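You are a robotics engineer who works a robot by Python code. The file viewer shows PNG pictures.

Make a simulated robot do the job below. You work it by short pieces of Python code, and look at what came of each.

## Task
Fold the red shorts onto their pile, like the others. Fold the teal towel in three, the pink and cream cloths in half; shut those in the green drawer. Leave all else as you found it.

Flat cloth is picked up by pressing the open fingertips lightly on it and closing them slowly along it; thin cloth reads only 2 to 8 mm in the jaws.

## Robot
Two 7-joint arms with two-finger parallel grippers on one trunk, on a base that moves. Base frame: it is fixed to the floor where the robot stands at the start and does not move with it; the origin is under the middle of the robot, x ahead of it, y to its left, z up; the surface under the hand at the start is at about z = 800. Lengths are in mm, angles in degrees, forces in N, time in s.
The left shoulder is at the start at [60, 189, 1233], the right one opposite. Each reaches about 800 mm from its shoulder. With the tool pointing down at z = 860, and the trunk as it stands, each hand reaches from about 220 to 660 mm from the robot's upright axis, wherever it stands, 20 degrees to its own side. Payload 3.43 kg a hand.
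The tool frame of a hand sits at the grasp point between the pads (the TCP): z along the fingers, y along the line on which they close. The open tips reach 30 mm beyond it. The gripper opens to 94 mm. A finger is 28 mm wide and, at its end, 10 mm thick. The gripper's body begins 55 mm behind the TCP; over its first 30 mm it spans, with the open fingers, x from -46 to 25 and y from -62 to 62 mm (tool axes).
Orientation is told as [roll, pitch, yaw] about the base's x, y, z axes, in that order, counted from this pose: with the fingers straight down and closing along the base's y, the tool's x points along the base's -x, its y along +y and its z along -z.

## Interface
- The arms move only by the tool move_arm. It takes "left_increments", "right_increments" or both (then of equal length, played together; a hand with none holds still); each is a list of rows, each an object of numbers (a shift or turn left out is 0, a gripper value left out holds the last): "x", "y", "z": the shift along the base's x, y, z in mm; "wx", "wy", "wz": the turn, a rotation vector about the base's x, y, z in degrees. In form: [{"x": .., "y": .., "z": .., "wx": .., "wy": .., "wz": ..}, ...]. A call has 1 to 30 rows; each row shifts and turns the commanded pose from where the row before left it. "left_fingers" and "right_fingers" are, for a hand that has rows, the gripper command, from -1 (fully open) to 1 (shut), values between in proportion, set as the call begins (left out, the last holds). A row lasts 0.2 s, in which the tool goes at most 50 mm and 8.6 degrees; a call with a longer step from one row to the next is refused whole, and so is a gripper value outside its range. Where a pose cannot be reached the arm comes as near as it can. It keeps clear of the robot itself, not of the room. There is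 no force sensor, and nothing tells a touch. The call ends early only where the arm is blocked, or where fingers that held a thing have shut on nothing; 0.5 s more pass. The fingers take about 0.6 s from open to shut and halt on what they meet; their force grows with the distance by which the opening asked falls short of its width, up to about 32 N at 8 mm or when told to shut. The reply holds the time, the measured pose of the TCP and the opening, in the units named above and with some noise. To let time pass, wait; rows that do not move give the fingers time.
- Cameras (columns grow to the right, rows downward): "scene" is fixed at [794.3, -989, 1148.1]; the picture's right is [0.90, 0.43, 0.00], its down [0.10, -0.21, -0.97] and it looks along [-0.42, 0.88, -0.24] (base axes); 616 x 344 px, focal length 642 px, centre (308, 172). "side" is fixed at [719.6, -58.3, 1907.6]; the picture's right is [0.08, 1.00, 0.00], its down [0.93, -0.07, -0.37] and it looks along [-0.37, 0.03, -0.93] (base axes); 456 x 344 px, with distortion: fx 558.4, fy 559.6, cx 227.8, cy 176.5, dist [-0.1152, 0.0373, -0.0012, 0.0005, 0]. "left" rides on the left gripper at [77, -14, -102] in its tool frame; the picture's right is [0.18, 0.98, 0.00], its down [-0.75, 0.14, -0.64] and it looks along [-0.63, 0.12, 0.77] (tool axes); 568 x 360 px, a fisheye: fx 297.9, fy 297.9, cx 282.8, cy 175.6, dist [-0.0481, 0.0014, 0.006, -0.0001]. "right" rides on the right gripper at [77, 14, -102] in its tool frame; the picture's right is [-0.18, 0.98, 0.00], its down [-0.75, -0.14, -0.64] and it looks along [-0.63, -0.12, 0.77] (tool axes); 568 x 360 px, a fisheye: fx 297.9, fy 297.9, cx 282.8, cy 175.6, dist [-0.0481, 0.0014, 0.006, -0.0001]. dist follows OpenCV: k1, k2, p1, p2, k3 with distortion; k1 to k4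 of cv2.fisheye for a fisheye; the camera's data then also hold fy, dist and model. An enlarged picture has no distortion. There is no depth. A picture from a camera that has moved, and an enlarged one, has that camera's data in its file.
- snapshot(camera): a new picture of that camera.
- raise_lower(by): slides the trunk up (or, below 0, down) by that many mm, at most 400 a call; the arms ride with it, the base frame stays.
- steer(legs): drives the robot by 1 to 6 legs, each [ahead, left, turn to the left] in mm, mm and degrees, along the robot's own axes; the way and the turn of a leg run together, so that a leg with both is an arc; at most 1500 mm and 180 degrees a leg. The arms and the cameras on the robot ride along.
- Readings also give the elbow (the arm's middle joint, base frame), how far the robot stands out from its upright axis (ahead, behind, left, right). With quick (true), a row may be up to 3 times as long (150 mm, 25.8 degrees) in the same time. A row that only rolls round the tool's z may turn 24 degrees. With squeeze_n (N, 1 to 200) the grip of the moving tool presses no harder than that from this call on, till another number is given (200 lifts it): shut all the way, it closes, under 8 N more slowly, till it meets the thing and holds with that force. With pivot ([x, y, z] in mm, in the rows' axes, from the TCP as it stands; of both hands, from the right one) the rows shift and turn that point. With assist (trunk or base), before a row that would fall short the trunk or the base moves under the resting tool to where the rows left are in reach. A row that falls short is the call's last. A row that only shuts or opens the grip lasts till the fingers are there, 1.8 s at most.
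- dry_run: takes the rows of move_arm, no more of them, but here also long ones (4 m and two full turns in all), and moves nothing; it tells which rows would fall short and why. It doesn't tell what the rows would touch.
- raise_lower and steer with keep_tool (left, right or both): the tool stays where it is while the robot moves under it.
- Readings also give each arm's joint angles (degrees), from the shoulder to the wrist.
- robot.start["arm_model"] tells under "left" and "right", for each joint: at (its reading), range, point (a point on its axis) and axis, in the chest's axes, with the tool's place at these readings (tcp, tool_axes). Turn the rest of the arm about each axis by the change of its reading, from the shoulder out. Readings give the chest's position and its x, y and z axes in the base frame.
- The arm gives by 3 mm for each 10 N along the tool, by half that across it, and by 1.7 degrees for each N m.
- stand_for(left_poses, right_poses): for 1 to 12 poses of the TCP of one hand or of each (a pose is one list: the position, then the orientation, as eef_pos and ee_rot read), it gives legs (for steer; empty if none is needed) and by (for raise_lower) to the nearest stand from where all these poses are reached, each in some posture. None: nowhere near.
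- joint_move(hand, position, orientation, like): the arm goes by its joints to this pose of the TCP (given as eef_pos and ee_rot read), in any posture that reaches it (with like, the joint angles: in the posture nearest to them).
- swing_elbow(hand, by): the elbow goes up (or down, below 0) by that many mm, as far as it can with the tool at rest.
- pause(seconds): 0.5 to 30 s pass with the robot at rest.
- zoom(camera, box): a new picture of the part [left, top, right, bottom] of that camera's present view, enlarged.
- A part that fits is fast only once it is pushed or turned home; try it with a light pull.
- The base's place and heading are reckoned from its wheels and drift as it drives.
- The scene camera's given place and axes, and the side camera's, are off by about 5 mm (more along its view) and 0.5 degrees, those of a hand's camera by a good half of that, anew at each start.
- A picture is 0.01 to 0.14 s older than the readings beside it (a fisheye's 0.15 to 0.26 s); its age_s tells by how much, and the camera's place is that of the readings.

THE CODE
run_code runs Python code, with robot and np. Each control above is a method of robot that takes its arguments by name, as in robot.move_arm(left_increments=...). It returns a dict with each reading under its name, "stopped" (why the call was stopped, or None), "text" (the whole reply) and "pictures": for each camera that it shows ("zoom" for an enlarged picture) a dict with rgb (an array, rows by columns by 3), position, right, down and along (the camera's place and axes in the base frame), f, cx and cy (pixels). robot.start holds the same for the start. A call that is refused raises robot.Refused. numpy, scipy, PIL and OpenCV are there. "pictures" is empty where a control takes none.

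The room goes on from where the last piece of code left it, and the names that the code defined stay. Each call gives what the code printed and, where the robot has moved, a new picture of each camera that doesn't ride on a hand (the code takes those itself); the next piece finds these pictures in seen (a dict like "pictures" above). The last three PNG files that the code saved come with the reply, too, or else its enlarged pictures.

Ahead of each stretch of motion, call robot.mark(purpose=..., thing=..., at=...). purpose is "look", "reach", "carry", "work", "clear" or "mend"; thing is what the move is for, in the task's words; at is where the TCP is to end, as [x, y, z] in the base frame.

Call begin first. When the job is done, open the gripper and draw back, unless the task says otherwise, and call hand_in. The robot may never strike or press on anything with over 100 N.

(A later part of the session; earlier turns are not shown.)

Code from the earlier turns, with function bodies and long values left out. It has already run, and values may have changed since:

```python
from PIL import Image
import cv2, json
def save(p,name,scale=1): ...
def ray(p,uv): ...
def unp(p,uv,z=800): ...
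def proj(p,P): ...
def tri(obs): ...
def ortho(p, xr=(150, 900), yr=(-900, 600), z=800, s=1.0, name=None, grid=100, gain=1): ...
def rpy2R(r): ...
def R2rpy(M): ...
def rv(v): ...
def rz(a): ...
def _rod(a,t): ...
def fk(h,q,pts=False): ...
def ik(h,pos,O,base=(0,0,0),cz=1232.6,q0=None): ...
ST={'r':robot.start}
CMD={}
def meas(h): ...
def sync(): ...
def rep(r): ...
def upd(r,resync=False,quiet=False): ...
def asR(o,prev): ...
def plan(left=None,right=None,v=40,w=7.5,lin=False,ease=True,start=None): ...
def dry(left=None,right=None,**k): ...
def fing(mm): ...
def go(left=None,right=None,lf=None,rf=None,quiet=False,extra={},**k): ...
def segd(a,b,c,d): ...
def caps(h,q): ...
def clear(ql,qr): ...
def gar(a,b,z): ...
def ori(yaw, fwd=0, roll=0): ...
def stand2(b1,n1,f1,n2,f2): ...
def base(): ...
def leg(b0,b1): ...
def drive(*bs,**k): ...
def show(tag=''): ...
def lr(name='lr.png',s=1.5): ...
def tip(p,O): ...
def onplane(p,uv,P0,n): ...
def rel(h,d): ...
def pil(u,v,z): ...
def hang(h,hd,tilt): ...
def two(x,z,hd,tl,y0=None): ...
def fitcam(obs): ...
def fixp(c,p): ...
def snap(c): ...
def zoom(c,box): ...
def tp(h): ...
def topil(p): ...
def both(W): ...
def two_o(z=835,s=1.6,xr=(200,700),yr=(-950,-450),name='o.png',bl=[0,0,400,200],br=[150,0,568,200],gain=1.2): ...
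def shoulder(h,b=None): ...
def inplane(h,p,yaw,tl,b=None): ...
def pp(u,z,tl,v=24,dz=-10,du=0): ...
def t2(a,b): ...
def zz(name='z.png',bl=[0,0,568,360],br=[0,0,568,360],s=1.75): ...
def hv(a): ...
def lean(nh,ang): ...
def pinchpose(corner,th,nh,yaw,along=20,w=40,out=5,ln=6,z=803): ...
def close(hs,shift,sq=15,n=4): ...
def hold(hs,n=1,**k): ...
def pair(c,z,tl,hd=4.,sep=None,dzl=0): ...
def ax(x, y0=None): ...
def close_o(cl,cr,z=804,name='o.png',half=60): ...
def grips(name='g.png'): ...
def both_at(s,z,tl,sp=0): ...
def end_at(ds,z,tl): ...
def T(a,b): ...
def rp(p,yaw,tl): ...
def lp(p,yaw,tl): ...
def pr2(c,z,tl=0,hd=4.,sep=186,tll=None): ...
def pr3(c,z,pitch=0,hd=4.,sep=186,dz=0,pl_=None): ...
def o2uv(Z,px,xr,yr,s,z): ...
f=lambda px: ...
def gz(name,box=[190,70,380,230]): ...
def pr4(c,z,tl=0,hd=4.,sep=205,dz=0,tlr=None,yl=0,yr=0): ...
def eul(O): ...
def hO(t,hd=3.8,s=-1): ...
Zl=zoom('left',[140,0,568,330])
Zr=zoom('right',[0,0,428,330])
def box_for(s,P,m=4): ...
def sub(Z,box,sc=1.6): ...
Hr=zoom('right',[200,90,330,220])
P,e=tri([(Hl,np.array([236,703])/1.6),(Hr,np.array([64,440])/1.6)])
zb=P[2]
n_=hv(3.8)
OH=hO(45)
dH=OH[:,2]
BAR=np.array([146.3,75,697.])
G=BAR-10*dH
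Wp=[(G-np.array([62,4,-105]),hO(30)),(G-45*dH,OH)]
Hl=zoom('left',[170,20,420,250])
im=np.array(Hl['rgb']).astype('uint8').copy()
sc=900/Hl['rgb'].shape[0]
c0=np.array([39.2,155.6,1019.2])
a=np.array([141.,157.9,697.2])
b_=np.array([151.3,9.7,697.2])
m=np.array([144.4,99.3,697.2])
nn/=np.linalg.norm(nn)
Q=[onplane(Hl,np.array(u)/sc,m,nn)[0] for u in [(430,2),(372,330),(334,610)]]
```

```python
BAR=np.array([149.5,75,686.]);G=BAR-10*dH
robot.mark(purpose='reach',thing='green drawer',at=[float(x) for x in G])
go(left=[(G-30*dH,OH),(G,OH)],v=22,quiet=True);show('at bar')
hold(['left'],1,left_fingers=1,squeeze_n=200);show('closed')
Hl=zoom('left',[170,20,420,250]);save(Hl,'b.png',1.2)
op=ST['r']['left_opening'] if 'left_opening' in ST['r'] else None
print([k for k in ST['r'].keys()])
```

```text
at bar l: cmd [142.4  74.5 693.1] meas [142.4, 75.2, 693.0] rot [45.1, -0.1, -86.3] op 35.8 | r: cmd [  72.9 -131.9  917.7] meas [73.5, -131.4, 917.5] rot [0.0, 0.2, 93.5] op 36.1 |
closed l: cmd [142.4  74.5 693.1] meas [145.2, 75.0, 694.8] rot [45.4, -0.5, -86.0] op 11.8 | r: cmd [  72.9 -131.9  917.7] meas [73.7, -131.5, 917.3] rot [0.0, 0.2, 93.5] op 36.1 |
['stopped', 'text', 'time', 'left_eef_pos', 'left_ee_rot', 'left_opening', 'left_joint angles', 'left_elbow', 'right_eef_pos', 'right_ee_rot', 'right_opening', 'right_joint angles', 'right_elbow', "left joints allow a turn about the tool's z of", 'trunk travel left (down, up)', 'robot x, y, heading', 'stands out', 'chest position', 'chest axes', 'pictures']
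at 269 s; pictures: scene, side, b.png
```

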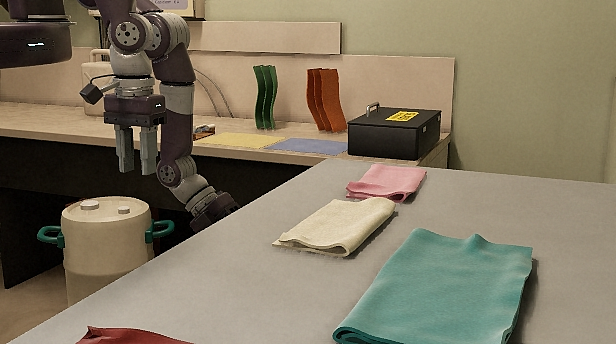

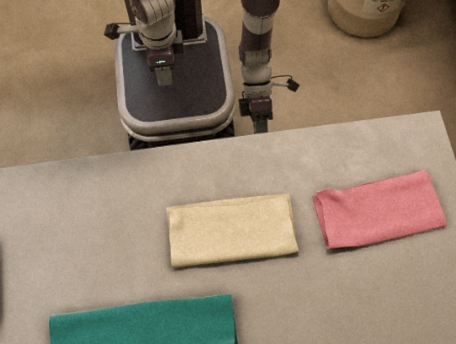

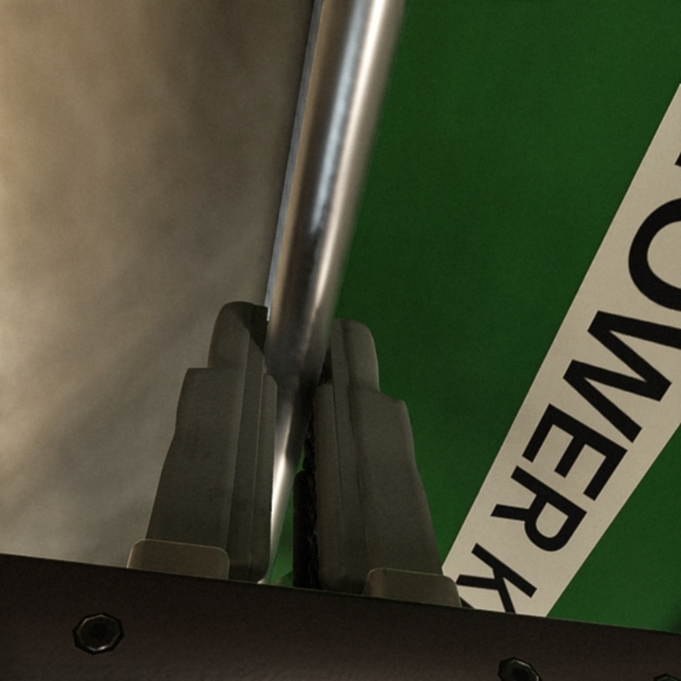

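```python
G0=np.array([145.0,75.,695.]);u_=hv(3.8)
robot.mark(purpose='work',thing='green drawer',at=[float(x) for x in G0-240*u_])
go(left=[(G0-16*u_,OH)],v=8,ease=False,quiet=True);show('16')
lag=(meas('left')[0]-CMD['left'][0])@u_;print('lag',lag,ST['r']['left_opening'])
if lag<8 and ST['r']['left_opening']>9:
    go(left=[(G0-200*u_,OH)],v=28);show('200')
Zb=zoom('side',[120,10,456,230]);save(Zb,'a.png',2)
Zr=zoom('right',[0,0,568,330]);save(Zr,'c.png',1.6)
Zl=zoom('left',[140,0,568,330]);save(Zl,'b.png',1.6)
```

```text
16 l: cmd [129.   73.9 695. ] meas [130.5, 73.8, 694.9] rot [45.3, -0.5, -86.0] op 11.8 | r: cmd [  72.9 -131.9  917.7] meas [73.4, -131.7, 917.7] rot [0.0, 0.2, 93.4] op 36.1 |
lag 1.4523500292852674 11.8
t 272.0 stop None base [-355.4, -162.9, 4.1] cz 1233.2
  left [-52.5, 60.6, 694.1] [45.2, -0.7, -86.2] open 11.8 q [7.8, 100.5, 31.1, 86.6, -6.2, -83.2, -94.4]
  right [73.6, -131.8, 917.5] [0.1, 0.2, 93.5] open 36.1 q [-27.3, 50.8, 16.6, 91.0, -0.5, 21.6, -61.7]
200 l: cmd [-54.6  61.7 695. ] meas [-52.5, 60.6, 694.1] rot [45.2, -0.7, -86.2] op 11.8 | r: cmd [  72.9 -131.9  917.7] meas [73.6, -131.8, 917.5] rot [0.1, 0.2, 93.5] op 36.1 |
at 272 s; pictures: scene, side, a.png, c.png, b.png
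```

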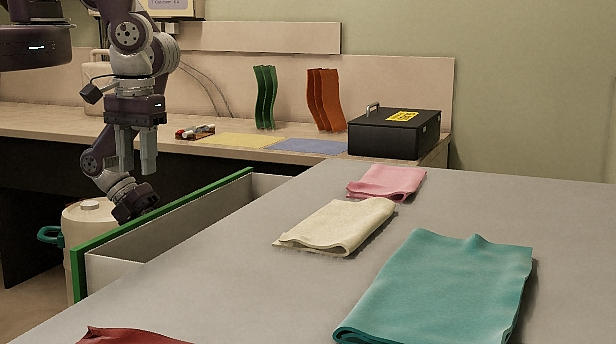

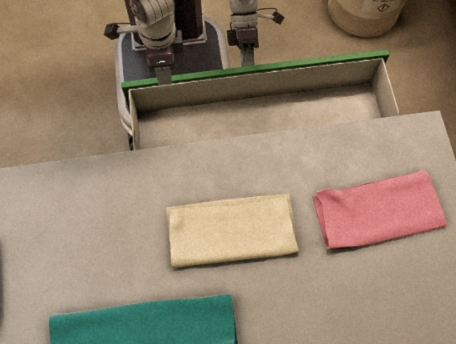

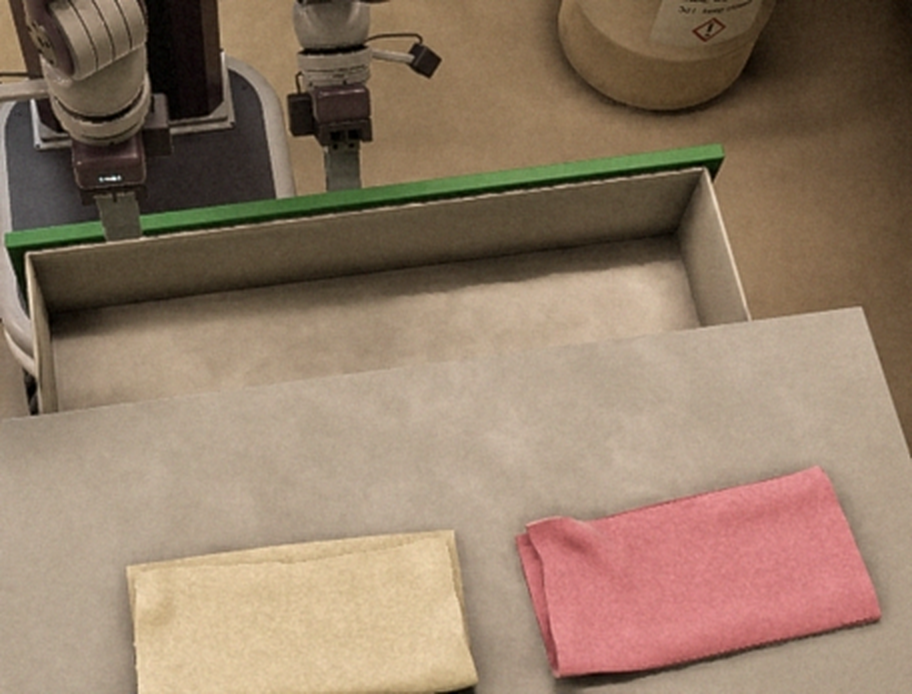

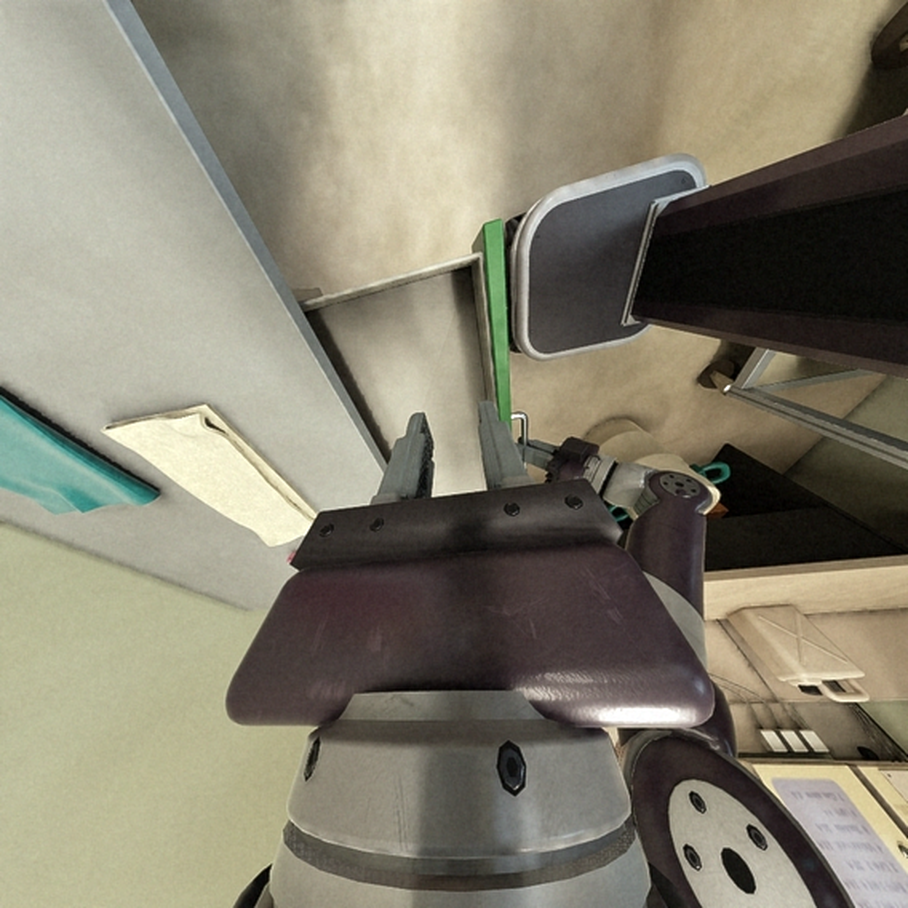

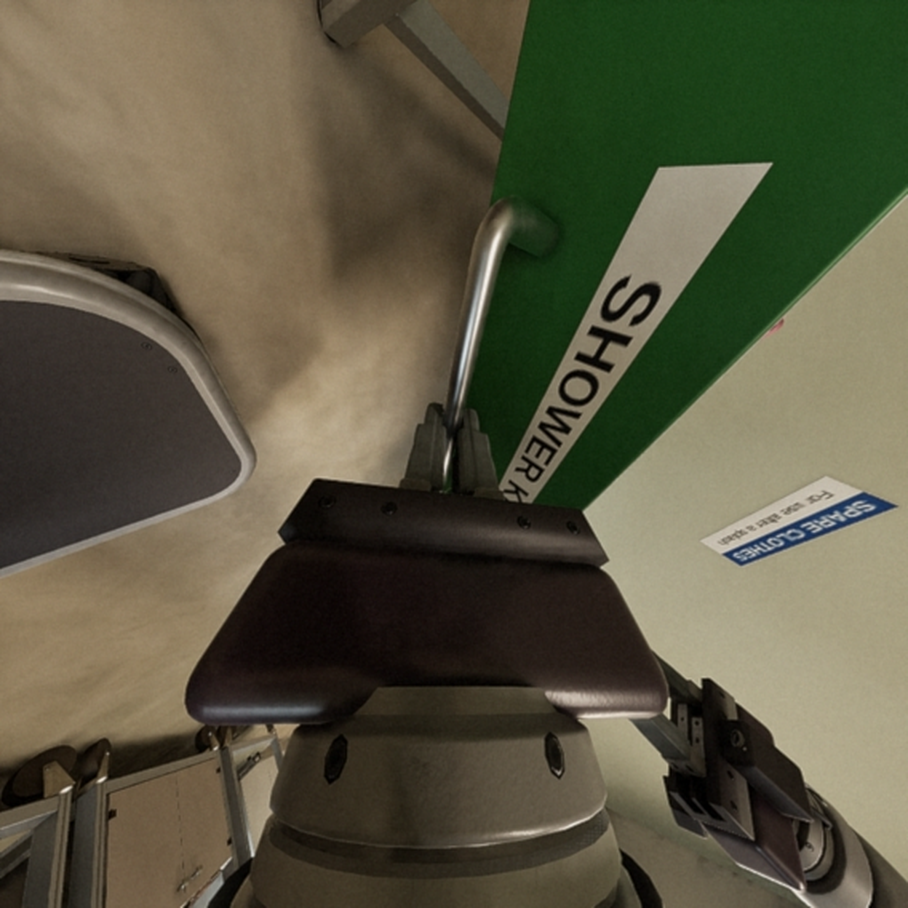

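```python
print('front top R',tri([(Zb,np.array([6,236])/2),(Zr,np.array([502,219])/1.6)]))
T,e=tri([(Zb,np.array([30,255])/2),(Zr,np.array([479,257])/1.6)]);print('inner top R',T,e)
print('inner top L',unp(Zb,np.array([703,170])/2,T[2]),'front top L',unp(Zb,np.array([723,147])/2,772))
for u in [(50,315),(680,233)]: print('floor',onplane(Zb,np.array(u)/2,T,hv(3.8)))
print('side wall R',unp(Zb,np.array([42,410])/2,T[2]),'L',unp(Zb,np.array([747,318])/2,T[2]))
print('edge',unp(Zb,np.array([[2,418],[862,307]])/2,800))
Zr2=zoom('right',[130,0,400,230]);save(Zr2,'c.png',1.6)
Zs=zoom('scene',[40,150,330,320]);save(Zs,'b.png',1.8)
print(ST['r']['stands out'])
```

```text
front top R (array([  24.2, -247.3,  781.3]), [8.014383884679873, 8.014383884679894])
inner top R [  43.3 -227.5  780.5] [7.424200947112589, 7.424200947112562]
inner top L [  6.6 364.7 780.5] front top L [-21.4 390.3 772. ]
floor [[  43.8 -234.7  668. ]]
floor [[  3.5 372.3 667.2]]
side wall R [ 194.  -227.1  780.5] L [156.3 375.3 780.5]
edge [[ 207.7 -256.9  800. ]
 [ 163.6  466.2  800. ]]
[480.0, 250.0, 310.0, 280.0]
at 272 s; pictures: c.png, b.png
```

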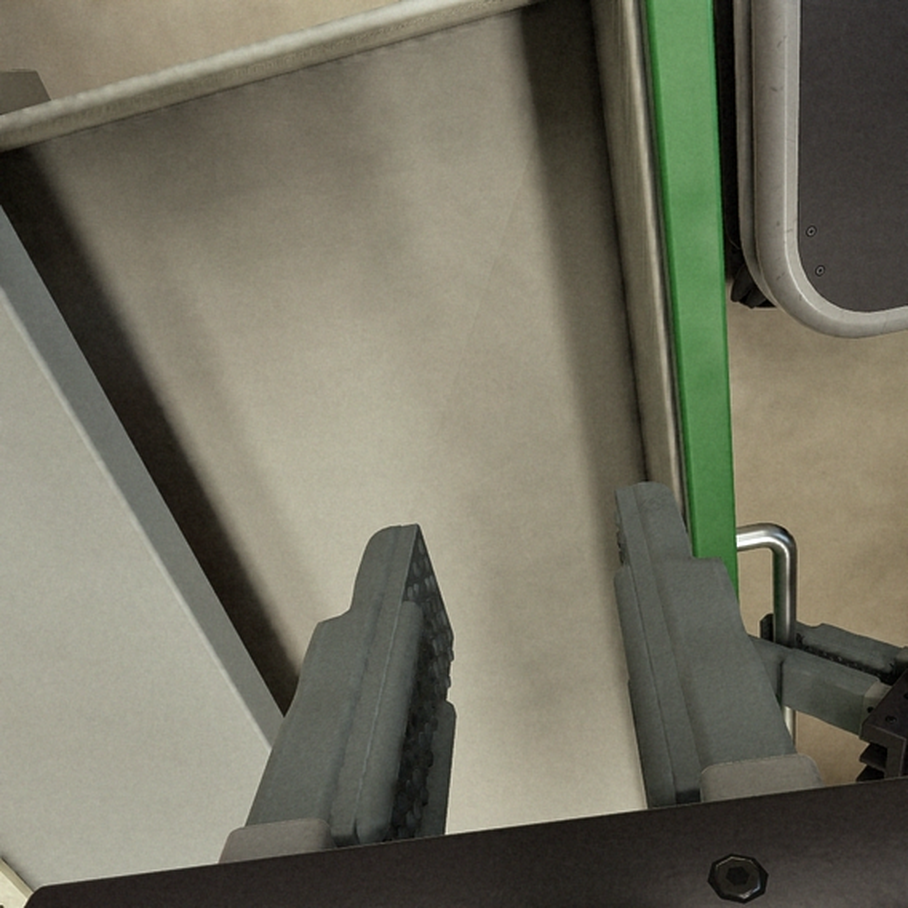

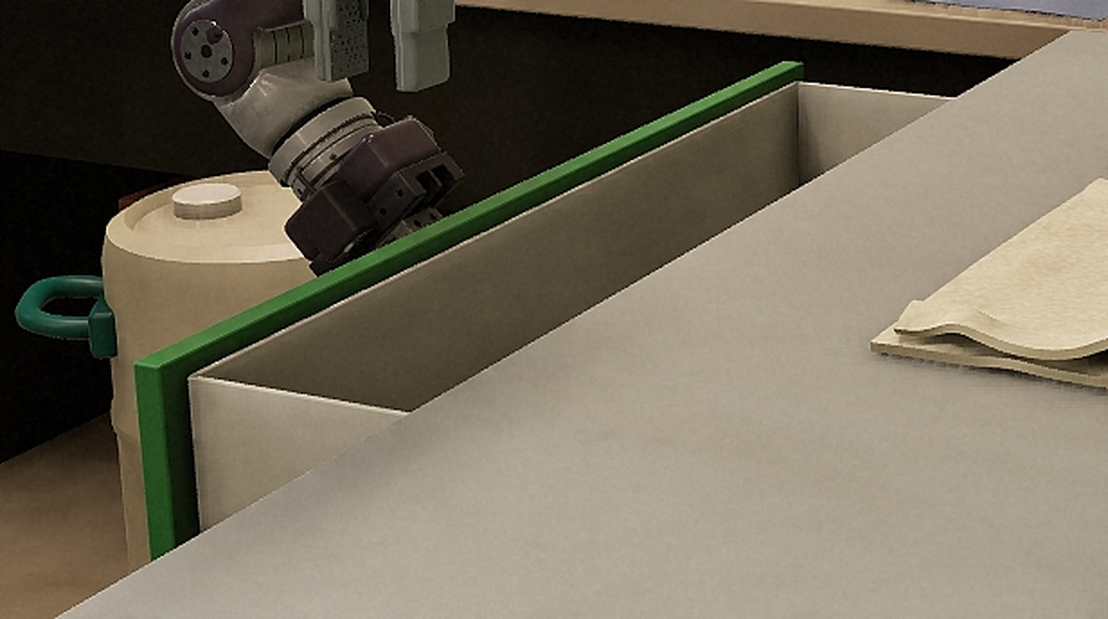

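```python
for nm,a,b_ in [('front top R',(6,236),(136,361)),('front top L',(723,147),(803,63)),('box top R',(27,254),(190,376)),('box top L',(705,168),(799,82))]:
    print(nm,tri([(Zb,np.array(a)/2),(Zs,np.array(b_)/1.8)]))
T=tri([(Zb,np.array([30,255])/2),(Zs,np.array([196,376])/1.8)])[0]
for u in [(50,315),(680,233)]: print('floor',onplane(Zb,np.array(u)/2,T,hv(3.6)))
print('right cam: front top R',unp(Zr,np.array([502,219])/1.6,772),'box',unp(Zr,np.array([479,257])/1.6,760))
print('right cam: table edge',unp(Zr,np.array([[105,3],[383,472]])/1.6,800))
print('right cam cream corners',unp(Zr,np.array([[207,404],[104,429]])/1.6,805))
print('side cream corner',unp(Zb,np.array([[127,566],[455,531]])/2,804))
```

```text
front top R (array([  20.9, -256.4,  775.4]), [0.028702243711641328, 0.028702243711724577])
front top L (array([-10.6, 390.1, 776.6]), [7.044885212864299, 7.044885212864399])
box top R (array([  35. , -239.5,  765. ]), [0.6660060652806001, 0.6660060652805899])
box top L (array([ -0.5, 373.1, 766.3]), [3.5103876885917944, 3.5103876885916905])
floor [[  35.9 -236.7  653.6]]
floor [[ -2.6 375.9 656.7]]
right cam: front top R [  21.8 -240.4  772. ] box [  39.9 -221.2  760. ]
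right cam: table edge [[ 219.3 -332.9  800. ]
 [ 193.1   -8.2  800. ]]
right cam cream corners [[ 346.9 -138.   805. ]
 [ 497.7 -124.2  805. ]]
side cream corner [[ 344.7 -159.5  804. ]
 [ 336.4  100.2  804. ]]
at 272 s; pictures: none, as the robot has not moved
```

```python
for a,b_ in [((40,146),(652,203)),((231,126),(622,325))]:
    print('plate',tri([(Zb,np.array(a)/2),(Zr,np.array(b_)/1.6)]))
Zt=zoom('scene',[320,215,560,344]);save(Zt,'a.png',2.2)
ortho(Zt,xr=(480,780),yr=(-430,10),z=812,s=2.2,name='b.png',grid=50,gain=1.3)
for bx in (10,25,40):
  for cz in (1235,1290):
    for tl in (0,5):
        b=np.array([bx,-210,4.])
        oL=lean(-86,8)@ori(4,tl);oR=lean(94,8)@ori(4,tl)
        qL=ik('left',*tip([626,-65,803],oL),b,cz);qR=ik('right',*tip([646,-360,803],oR),b,cz)
        print(bx,cz,tl,np.round(qL[0]).astype(int),round(float(qL[1]),1),np.round(qR[0]).astype(int),round(float(qR[1]),1))
```

```text
plate (array([-241.8, -259.7,  531.6]), [1.6033213644253221, 1.6033213644252116])
plate (array([-392.8,  -49.2,  327.6]), [0.366380461448424, 0.36638046144848097])
10 1235 0 [ -6 103 -12  34  10  53   0] 7.3 [  4 102 -12  37  10  53 -10] 7.1
10 1235 5 [-6 95 -3 39 11 44 -1] 0.0 [  4  94  -2  40  12  45 -12] 0.0
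10 1290 0 [ -6 114 -12  21  10  53   0] 18.9 [  4 113 -12  23  10  53  -9] 17.8
10 1290 5 [ -6 115 -12  20   9  51   1] 5.6 [  4 115 -12  20  10  53 -10] 4.2
25 1235 0 [-6 97 -5 35 10 52 -1] 0.0 [  4  96  -4  37  10  52 -10] 0.0
25 1235 5 [-6 88  2 47 12 38 -3] 0.0 [  4  88   2  47  13  39 -14] 0.0
25 1290 0 [ -6 113 -12  24  10  53   0] 9.1 [  4 112 -12  26  10  53 -10] 8.3
25 1290 5 [ -6 105  -5  32  11  43  -1] 0.0 [  4 104  -4  33  12  43 -12] 0.0
40 1235 0 [-6 90  0 44 11 45 -2] 0.0 [  4  89   1  45  11  46 -12] 0.0
40 1235 5 [-6 84  5 53 13 34 -5] 0.0 [  4  83   6  53  15  35 -15] 0.0
40 1290 0 [ -6 110  -9  26  10  53   0] 0.0 [  4 108  -7  29  10  52 -10] 0.0
40 1290 5 [-6 97  0 41 13 36 -4] 0.0 [  4  96   1  42  14  37 -15] 0.0
at 272 s; pictures: a.png, b.png
```

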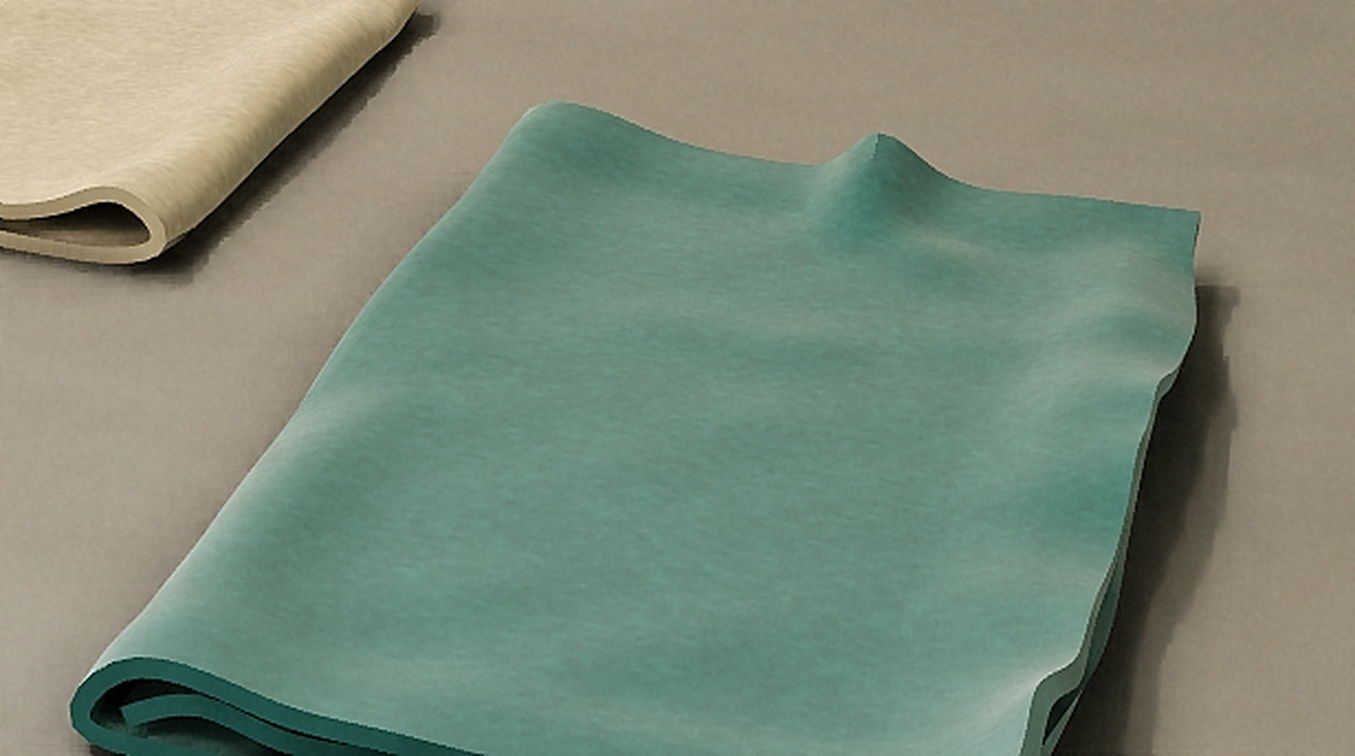

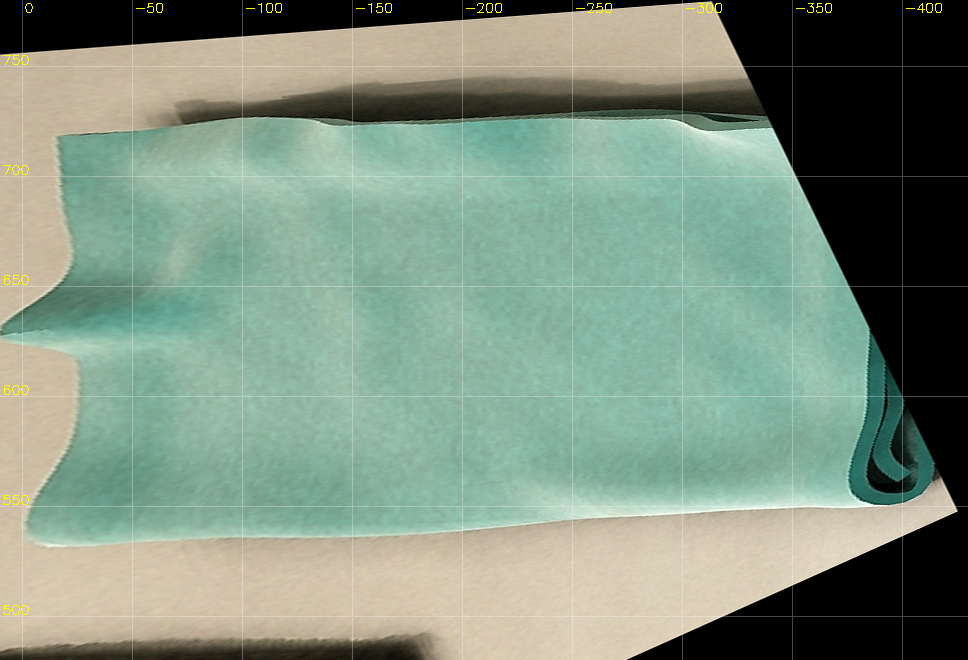

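```python
Z1=zoom('side',[110,0,250,110]);save(Z1,'a.png',1.8)
Z2=zoom('right',[330,0,540,170]);save(Z2,'b.png',1.6)
Z3=zoom('left',[0,60,200,260]);save(Z3,'c.png',1.4)
print(ST['r']['chest position'])
```

```text
[-353.0, -162.3, 1233.2]
at 272 s; pictures: a.png, b.png, c.png
```

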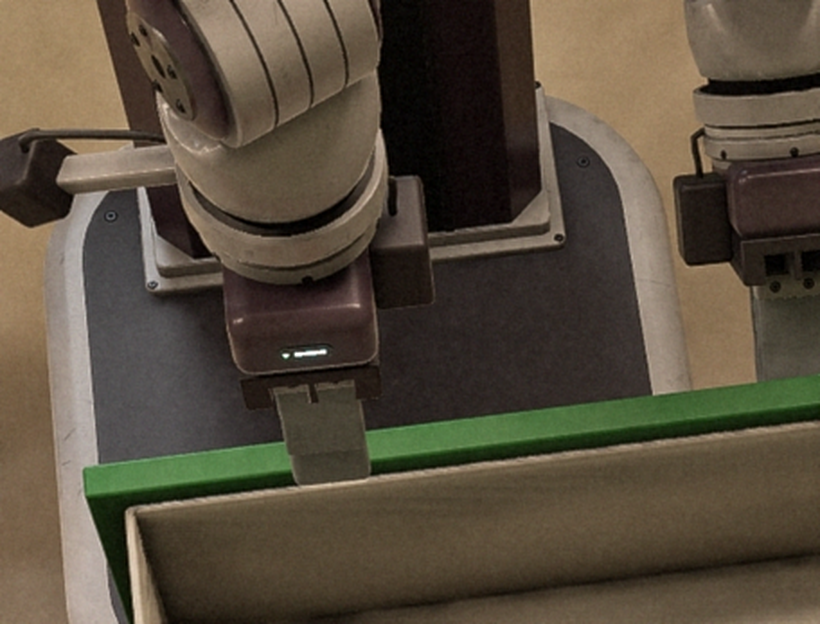

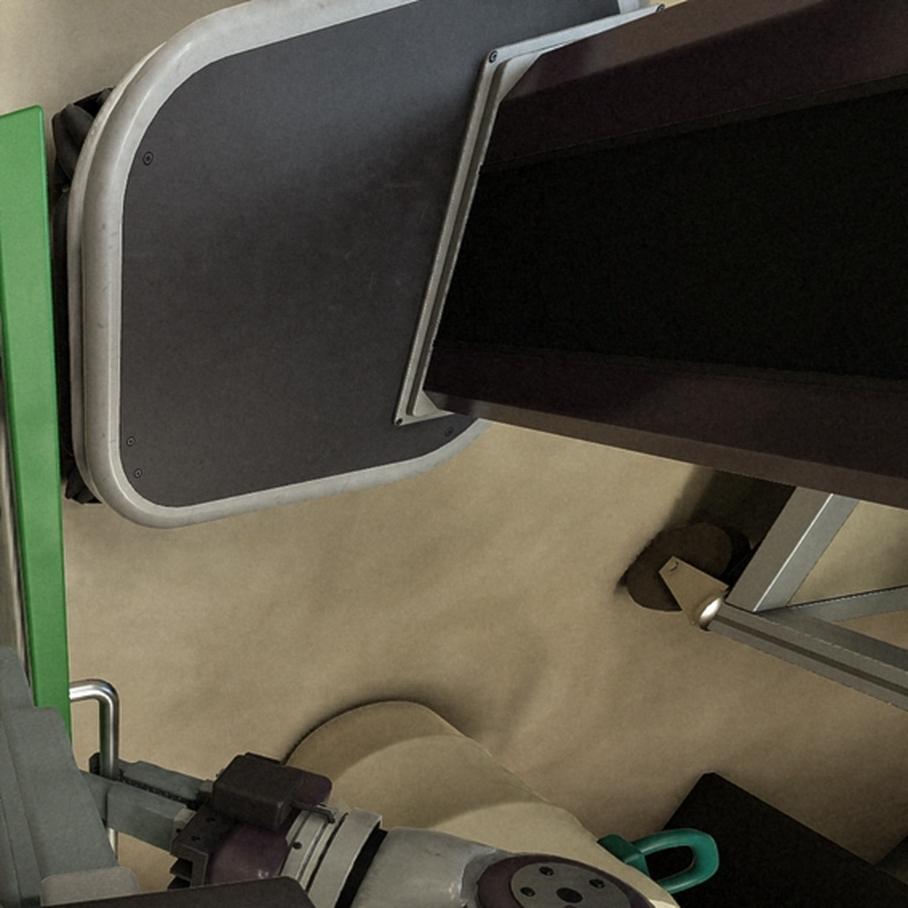

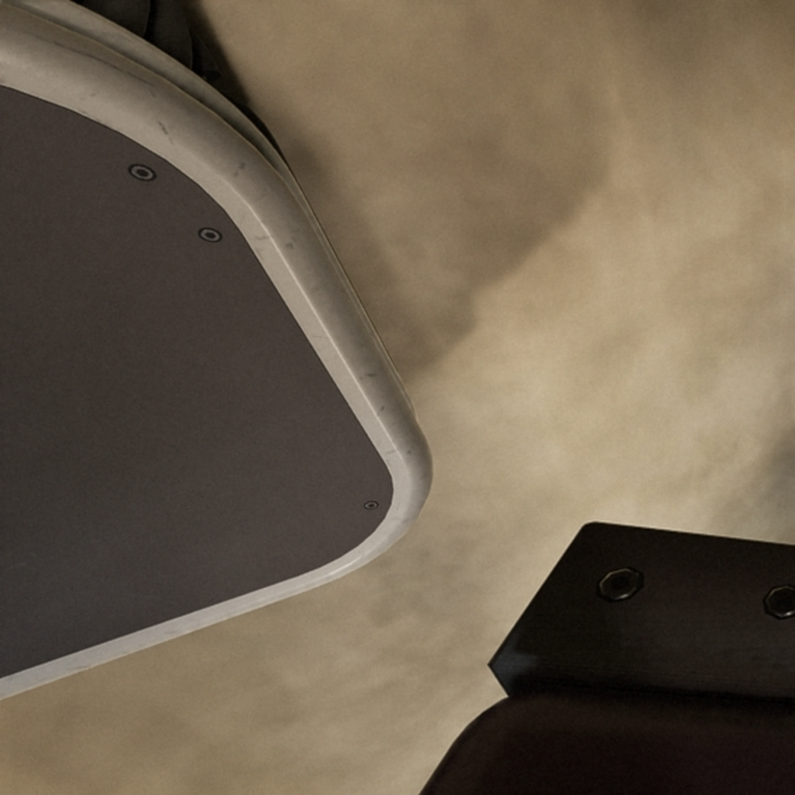

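```python
zs=[]
for a,b_ in [((142,172),(138,473)),((209,235),(130,441)),((371,505),(148,158))]:
    P,e=tri([(Z3,np.array(a)/1.4),(Z2,np.array(b_)/1.6)]);print(P,e);zs.append(P[2])
zd=np.mean(zs);b=base()
def tob(P): d=P[:2]-b[:2];return np.round([d@hv(b[2])[:2],d@hv(b[2]+90)[:2],P[2]],1)
for nm,u,dz in [('plate R',(493,56),4),('plate L',(399,422),4),('col R',(503,100),16),('col L',(424,392),16),('black R',(485,165),16),('black L',(433,342),16)]:
    print(nm,tob(unp(Z2,np.array(u)/1.6,zd+dz).ravel()))
for nm,u,dz in [('plate R',(152,286),4),('plate L',(560,238),4),('col R',(197,258),16),('col L',(511,222),16),('side L',(541,188),16)]:
    print('side',nm,tob(unp(Z1,np.array(u)/1.8,zd+dz).ravel()))
```

```text
[-180.   -19.9  261.5] [6.467389626047408, 6.467389626047397]
[-169.2  -52.2  260.1] [7.193901615667843, 7.193901615667809]
[-163.  -265.4  256.7] [7.24678652567841, 7.246786525678394]
plate R [ -68.7 -118.7  263.4]
plate L [-71.2 134.9 263.4]
col R [-77.9 -91.3 275.4]
col L [-80.1 108.6 275.4]
black R [-77.9 -54.1 275.4]
black L [-75.4  66.7 275.4]
side plate R [ -82.  -135.5  263.4]
side plate L [-78.4 121.9 263.4]
side col R [ -89.8 -104.7  275.4]
side col L [-86.5  92.5 275.4]
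side side L [-108.9  114.5  275.4]
at 272 s; pictures: none, as the robot has not moved
```

```python
go(left=[(G0-257*u_,OH)],v=22,quiet=True);show('257')
Gend=meas('left')[0].copy()
BT=np.array([25,-205,4.])
def frm(p,b0,b1):   # same place relative to the base, from stand b0 to stand b1
    d=np.array(p,float)-np.r_[b0[:2],0];return rz(b1[2]-b0[2])@d+np.r_[b1[:2],0]
oL=lean(-86,6)@ori(4,7);oR=lean(94,6)@ori(4,7)
hl=tip(frm([618,-50,872],BT,base()),oL);hr=tip(frm([640,-350,872],BT,base()),oR)
g=CMD['left'][0]
WL=[(g-42*dH,OH),(g+np.array([-25,-5,130]),hO(25)),(g+np.array([130,-35,215]),lean(-86,3)@ori(-40,7)),hl]
r0=CMD['right'][0]
WR=[(r0+np.array([8,-8,0]),ori(90)),(r0+np.array([50,-55,0]),ori(68,2)),(r0+np.array([120,-120,-3]),ori(36,5)),hr]
r=dry(left=WL,right=WR)
print(Gend,hl[0],hr[0])
```

```text
257 l: cmd [-111.4   58.   695. ] meas [-109.9, 56.6, 694.0] rot [45.2, -0.7, -86.3] op 11.8 | r: cmd [  72.9 -131.9  917.7] meas [73.6, -131.3, 917.5] rot [0.1, 0.2, 93.5] op 36.1 |
18 rows: left hand would fall short: row 4, 5, 6, 7, 8 (row 4: the arm would meet the robot's body; short by 9.0 mm and 2.0 degrees; another posture of the arm reaches the last pose; with assist the robot looks for a place from which the rows are in reach)
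[-109.9   56.6  694. ] [233.5  -4.  901.6] [ 256.4 -310.2  901.6]
at 273 s; pictures: scene, side
```

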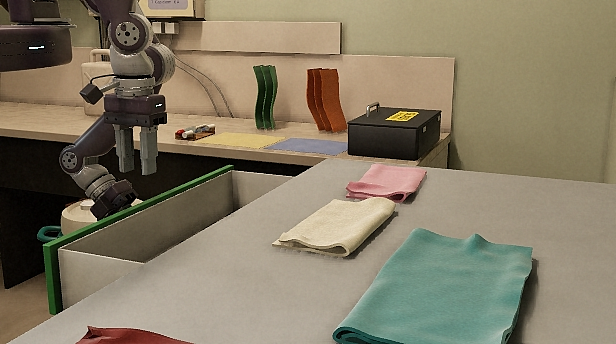

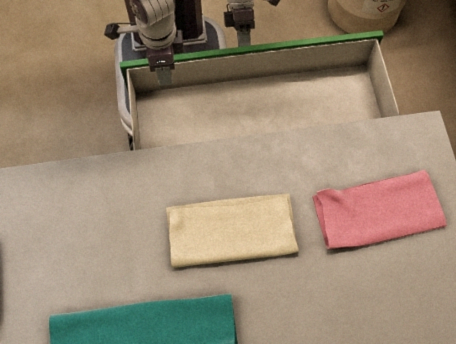

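```python
WL=[(g-34*dH,OH),(np.array([-116,56,790.]),hO(20)),(np.array([-55,48,858.]),rz(4)@rv([0,-8,0])@ori(-72)),(np.array([70,25,893.]),lean(-86,3)@ori(-38,7)),hl]
WR=[(r0+np.array([8,-8,0]),ori(90)),(r0+np.array([35,-40,0]),ori(74,2)),(r0+np.array([75,-80,-2]),ori(56,3)),(r0+np.array([125,-125,-5]),ori(33,5)),hr]
r=dry(left=WL,right=WR)
```

```text
18 rows: left hand would fall short: row 17, 18 (row 17: joint 5 at its end (1 is at the shoulder); short by 31.0 mm and 7.0 degrees; another posture of the arm reaches the last pose; with assist the robot looks for a place from which the rows are in reach)
at 273 s; pictures: scene, side
```

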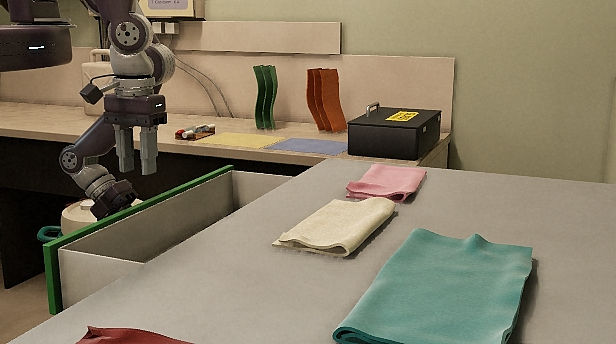

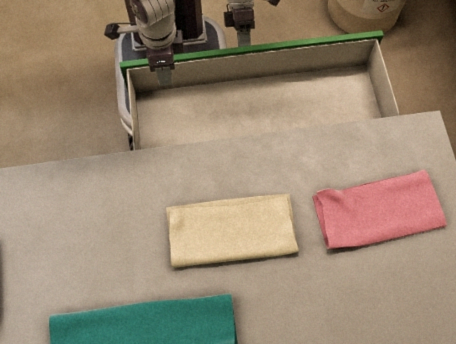

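```python
def ipp(h,p,yaw,tl): return (np.array(p,float),inplane(h,p,yaw,tl))
WL=[(g-34*dH,OH),ipp('left',[-116,54,790.],-86,20),ipp('left',[-55,45,858.],-72,6),ipp('left',[60,28,893.],-42,2),ipp('left',[160,10,901.],-16,3),hl]
WR=[(r0+np.array([8,-8,0]),ori(90)),ipp('right',r0+np.array([35,-40,0]),74,1),ipp('right',r0+np.array([70,-75,-2]),58,2),ipp('right',r0+np.array([110,-115,-5]),38,3),ipp('right',r0+np.array([148,-150,-10]),19,5),hr]
r=dry(left=WL,right=WR)
if 'every row' in r['text']:
    robot.mark(purpose='clear',thing='green drawer',at=[float(x) for x in WL[1][0]])
    hold(['left'],1,left_fingers=fing(36))
    go(left=WL[:2],right=WR[:2],v=30,quiet=True)
    robot.mark(purpose='reach',thing='teal towel',at=[626.,-60.,835.])
    go(left=WL[2:],right=WR[2:],lf=60,rf=60)
```

```text
19 rows: every row is in reach
t 279.7 stop None base [-355.4, -162.9, 4.1] cz 1233.0
  left [234.0, -4.1, 901.1] [-6.1, -6.9, 4.6] open 59.9 q [-5.5, 76.3, -6.1, 70.5, 10.0, 32.1, -2.4]
  right [257.4, -310.5, 901.1] [6.2, -7.0, 3.2] open 59.9 q [2.5, 70.2, 7.1, 62.3, 11.4, 34.1, -11.2]
at 280 s; pictures: scene, side
```

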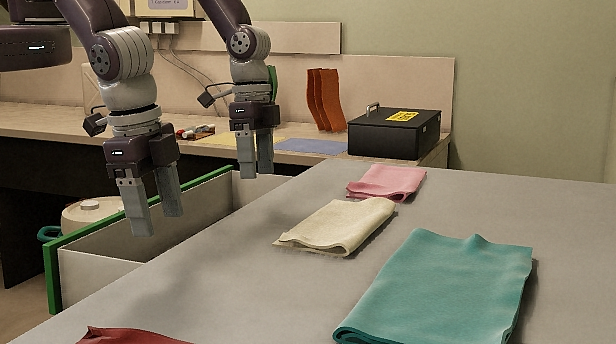

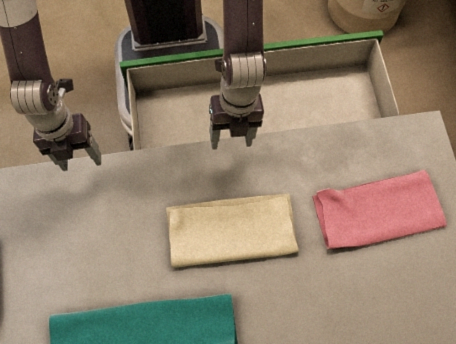

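```python
Zb=zoom('side',[100,10,440,230])
print('front R',unp(Zb,proj(Zb,unp(snap('side'),np.array([[120.5,63]]),775))[0],775))
drive((20,-205,4.0))
two_o(z=812,s=2.4,xr=(500,770),yr=(-430,20),name='o.png',bl=[60,0,508,260],br=[60,0,508,260]) if False else None
ZL=zoom('left',[130,0,440,240]);ZR=zoom('right',[130,0,440,240])
a=ortho(ZL,xr=(500,740),yr=(-140,40),z=812,s=3.6,grid=20,gain=1.4);b=ortho(ZR,xr=(520,760),yr=(-450,-270),z=812,s=3.6,grid=20,gain=1.4)
Image.fromarray(np.hstack([a,b])).save('o.png')
Zb=zoom('side',[40,0,300,200]);save(Zb,'a.png',2)
```

```text
front R [ -36.2 -258.9  775. ]
legs [[371.5, -68.5, -0.1]]
t 282.7 stop None base [12.0, -198.9, 4.1] cz 1233.1
  left [605.4, -43.4, 900.6] [-6.0, -6.8, 4.7] open 59.9 q [-5.6, 76.4, -6.2, 70.2, 9.9, 32.3, -2.2]
  right [629.5, -349.3, 900.1] [6.1, -6.9, 3.4] open 59.9 q [2.5, 70.4, 7.0, 62.0, 11.3, 34.3, -11.1]
at 283 s; pictures: scene, side, o.png, a.png
```

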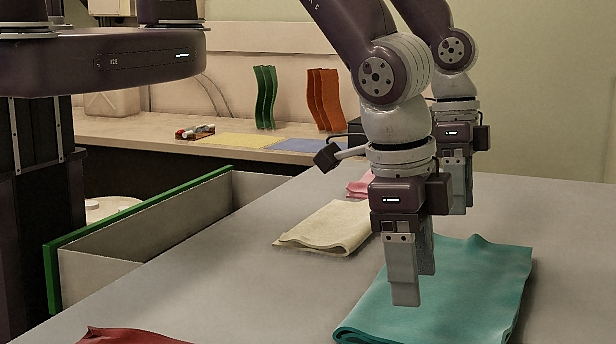

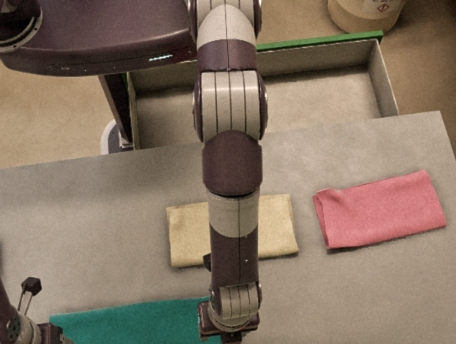

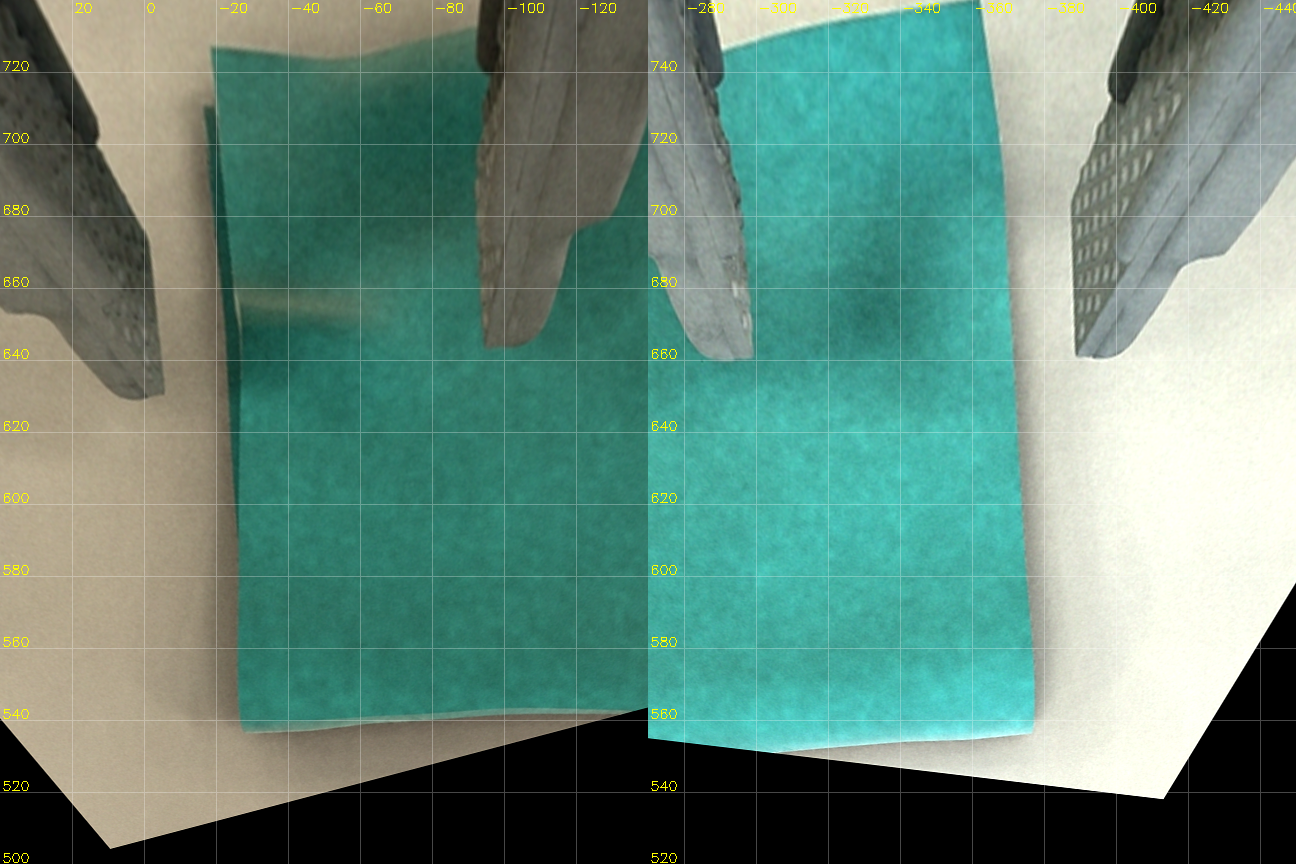

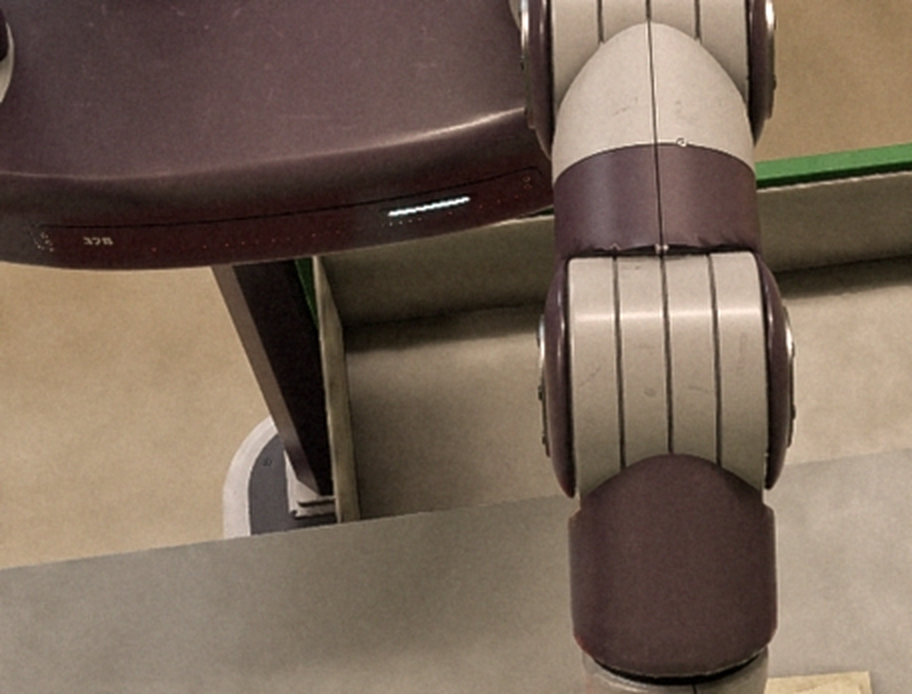

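```python
def endp(edge,nh,yaw,w,out,ln,z,fw):
    p=np.r_[edge[:2],z]+(w/2-out)*hv(nh);return p,lean(nh,ln)@ori(yaw,fw)
pL,OL=endp([622,-22],-87,3,64,5,8,804,5);pR,OR=endp([645,-373],94,4,64,5,8,804,5)
Wp=[(tip(pL+[0,0,25],OL),tip(pR+[0,0,25],OR)),(tip(pL,OL),tip(pR,OR))]
r=dry(**both(Wp),v=18)
if 'every row' in r['text']:
    robot.mark(purpose='reach',thing='teal towel',at=[float(x) for x in Wp[-1][1][0]])
    go(**both(Wp),lf=64,rf=64,v=18,quiet=True);show('down');print(tp('left'),tp('right'))
    gz('a.png',[150,40,420,250])
    Zt=zoom('scene',[340,215,560,344]);save(Zt,'b.png',2)
```

```text
5 rows: every row is in reach
down l: cmd [620.6 -44.9 833.6] meas [620.0, -45.2, 838.3] rot [-8.0, -5.2, 3.8] op 63.8 | r: cmd [ 640.8 -350.4  833.6] meas [639.9, -350.5, 837.5] rot [8.0, -5.2, 3.2] op 64.1 |
[623.  -49.2 808.7] [ 642.4 -346.2  807.9]
at 284 s; pictures: scene, side, a.png, b.png
```

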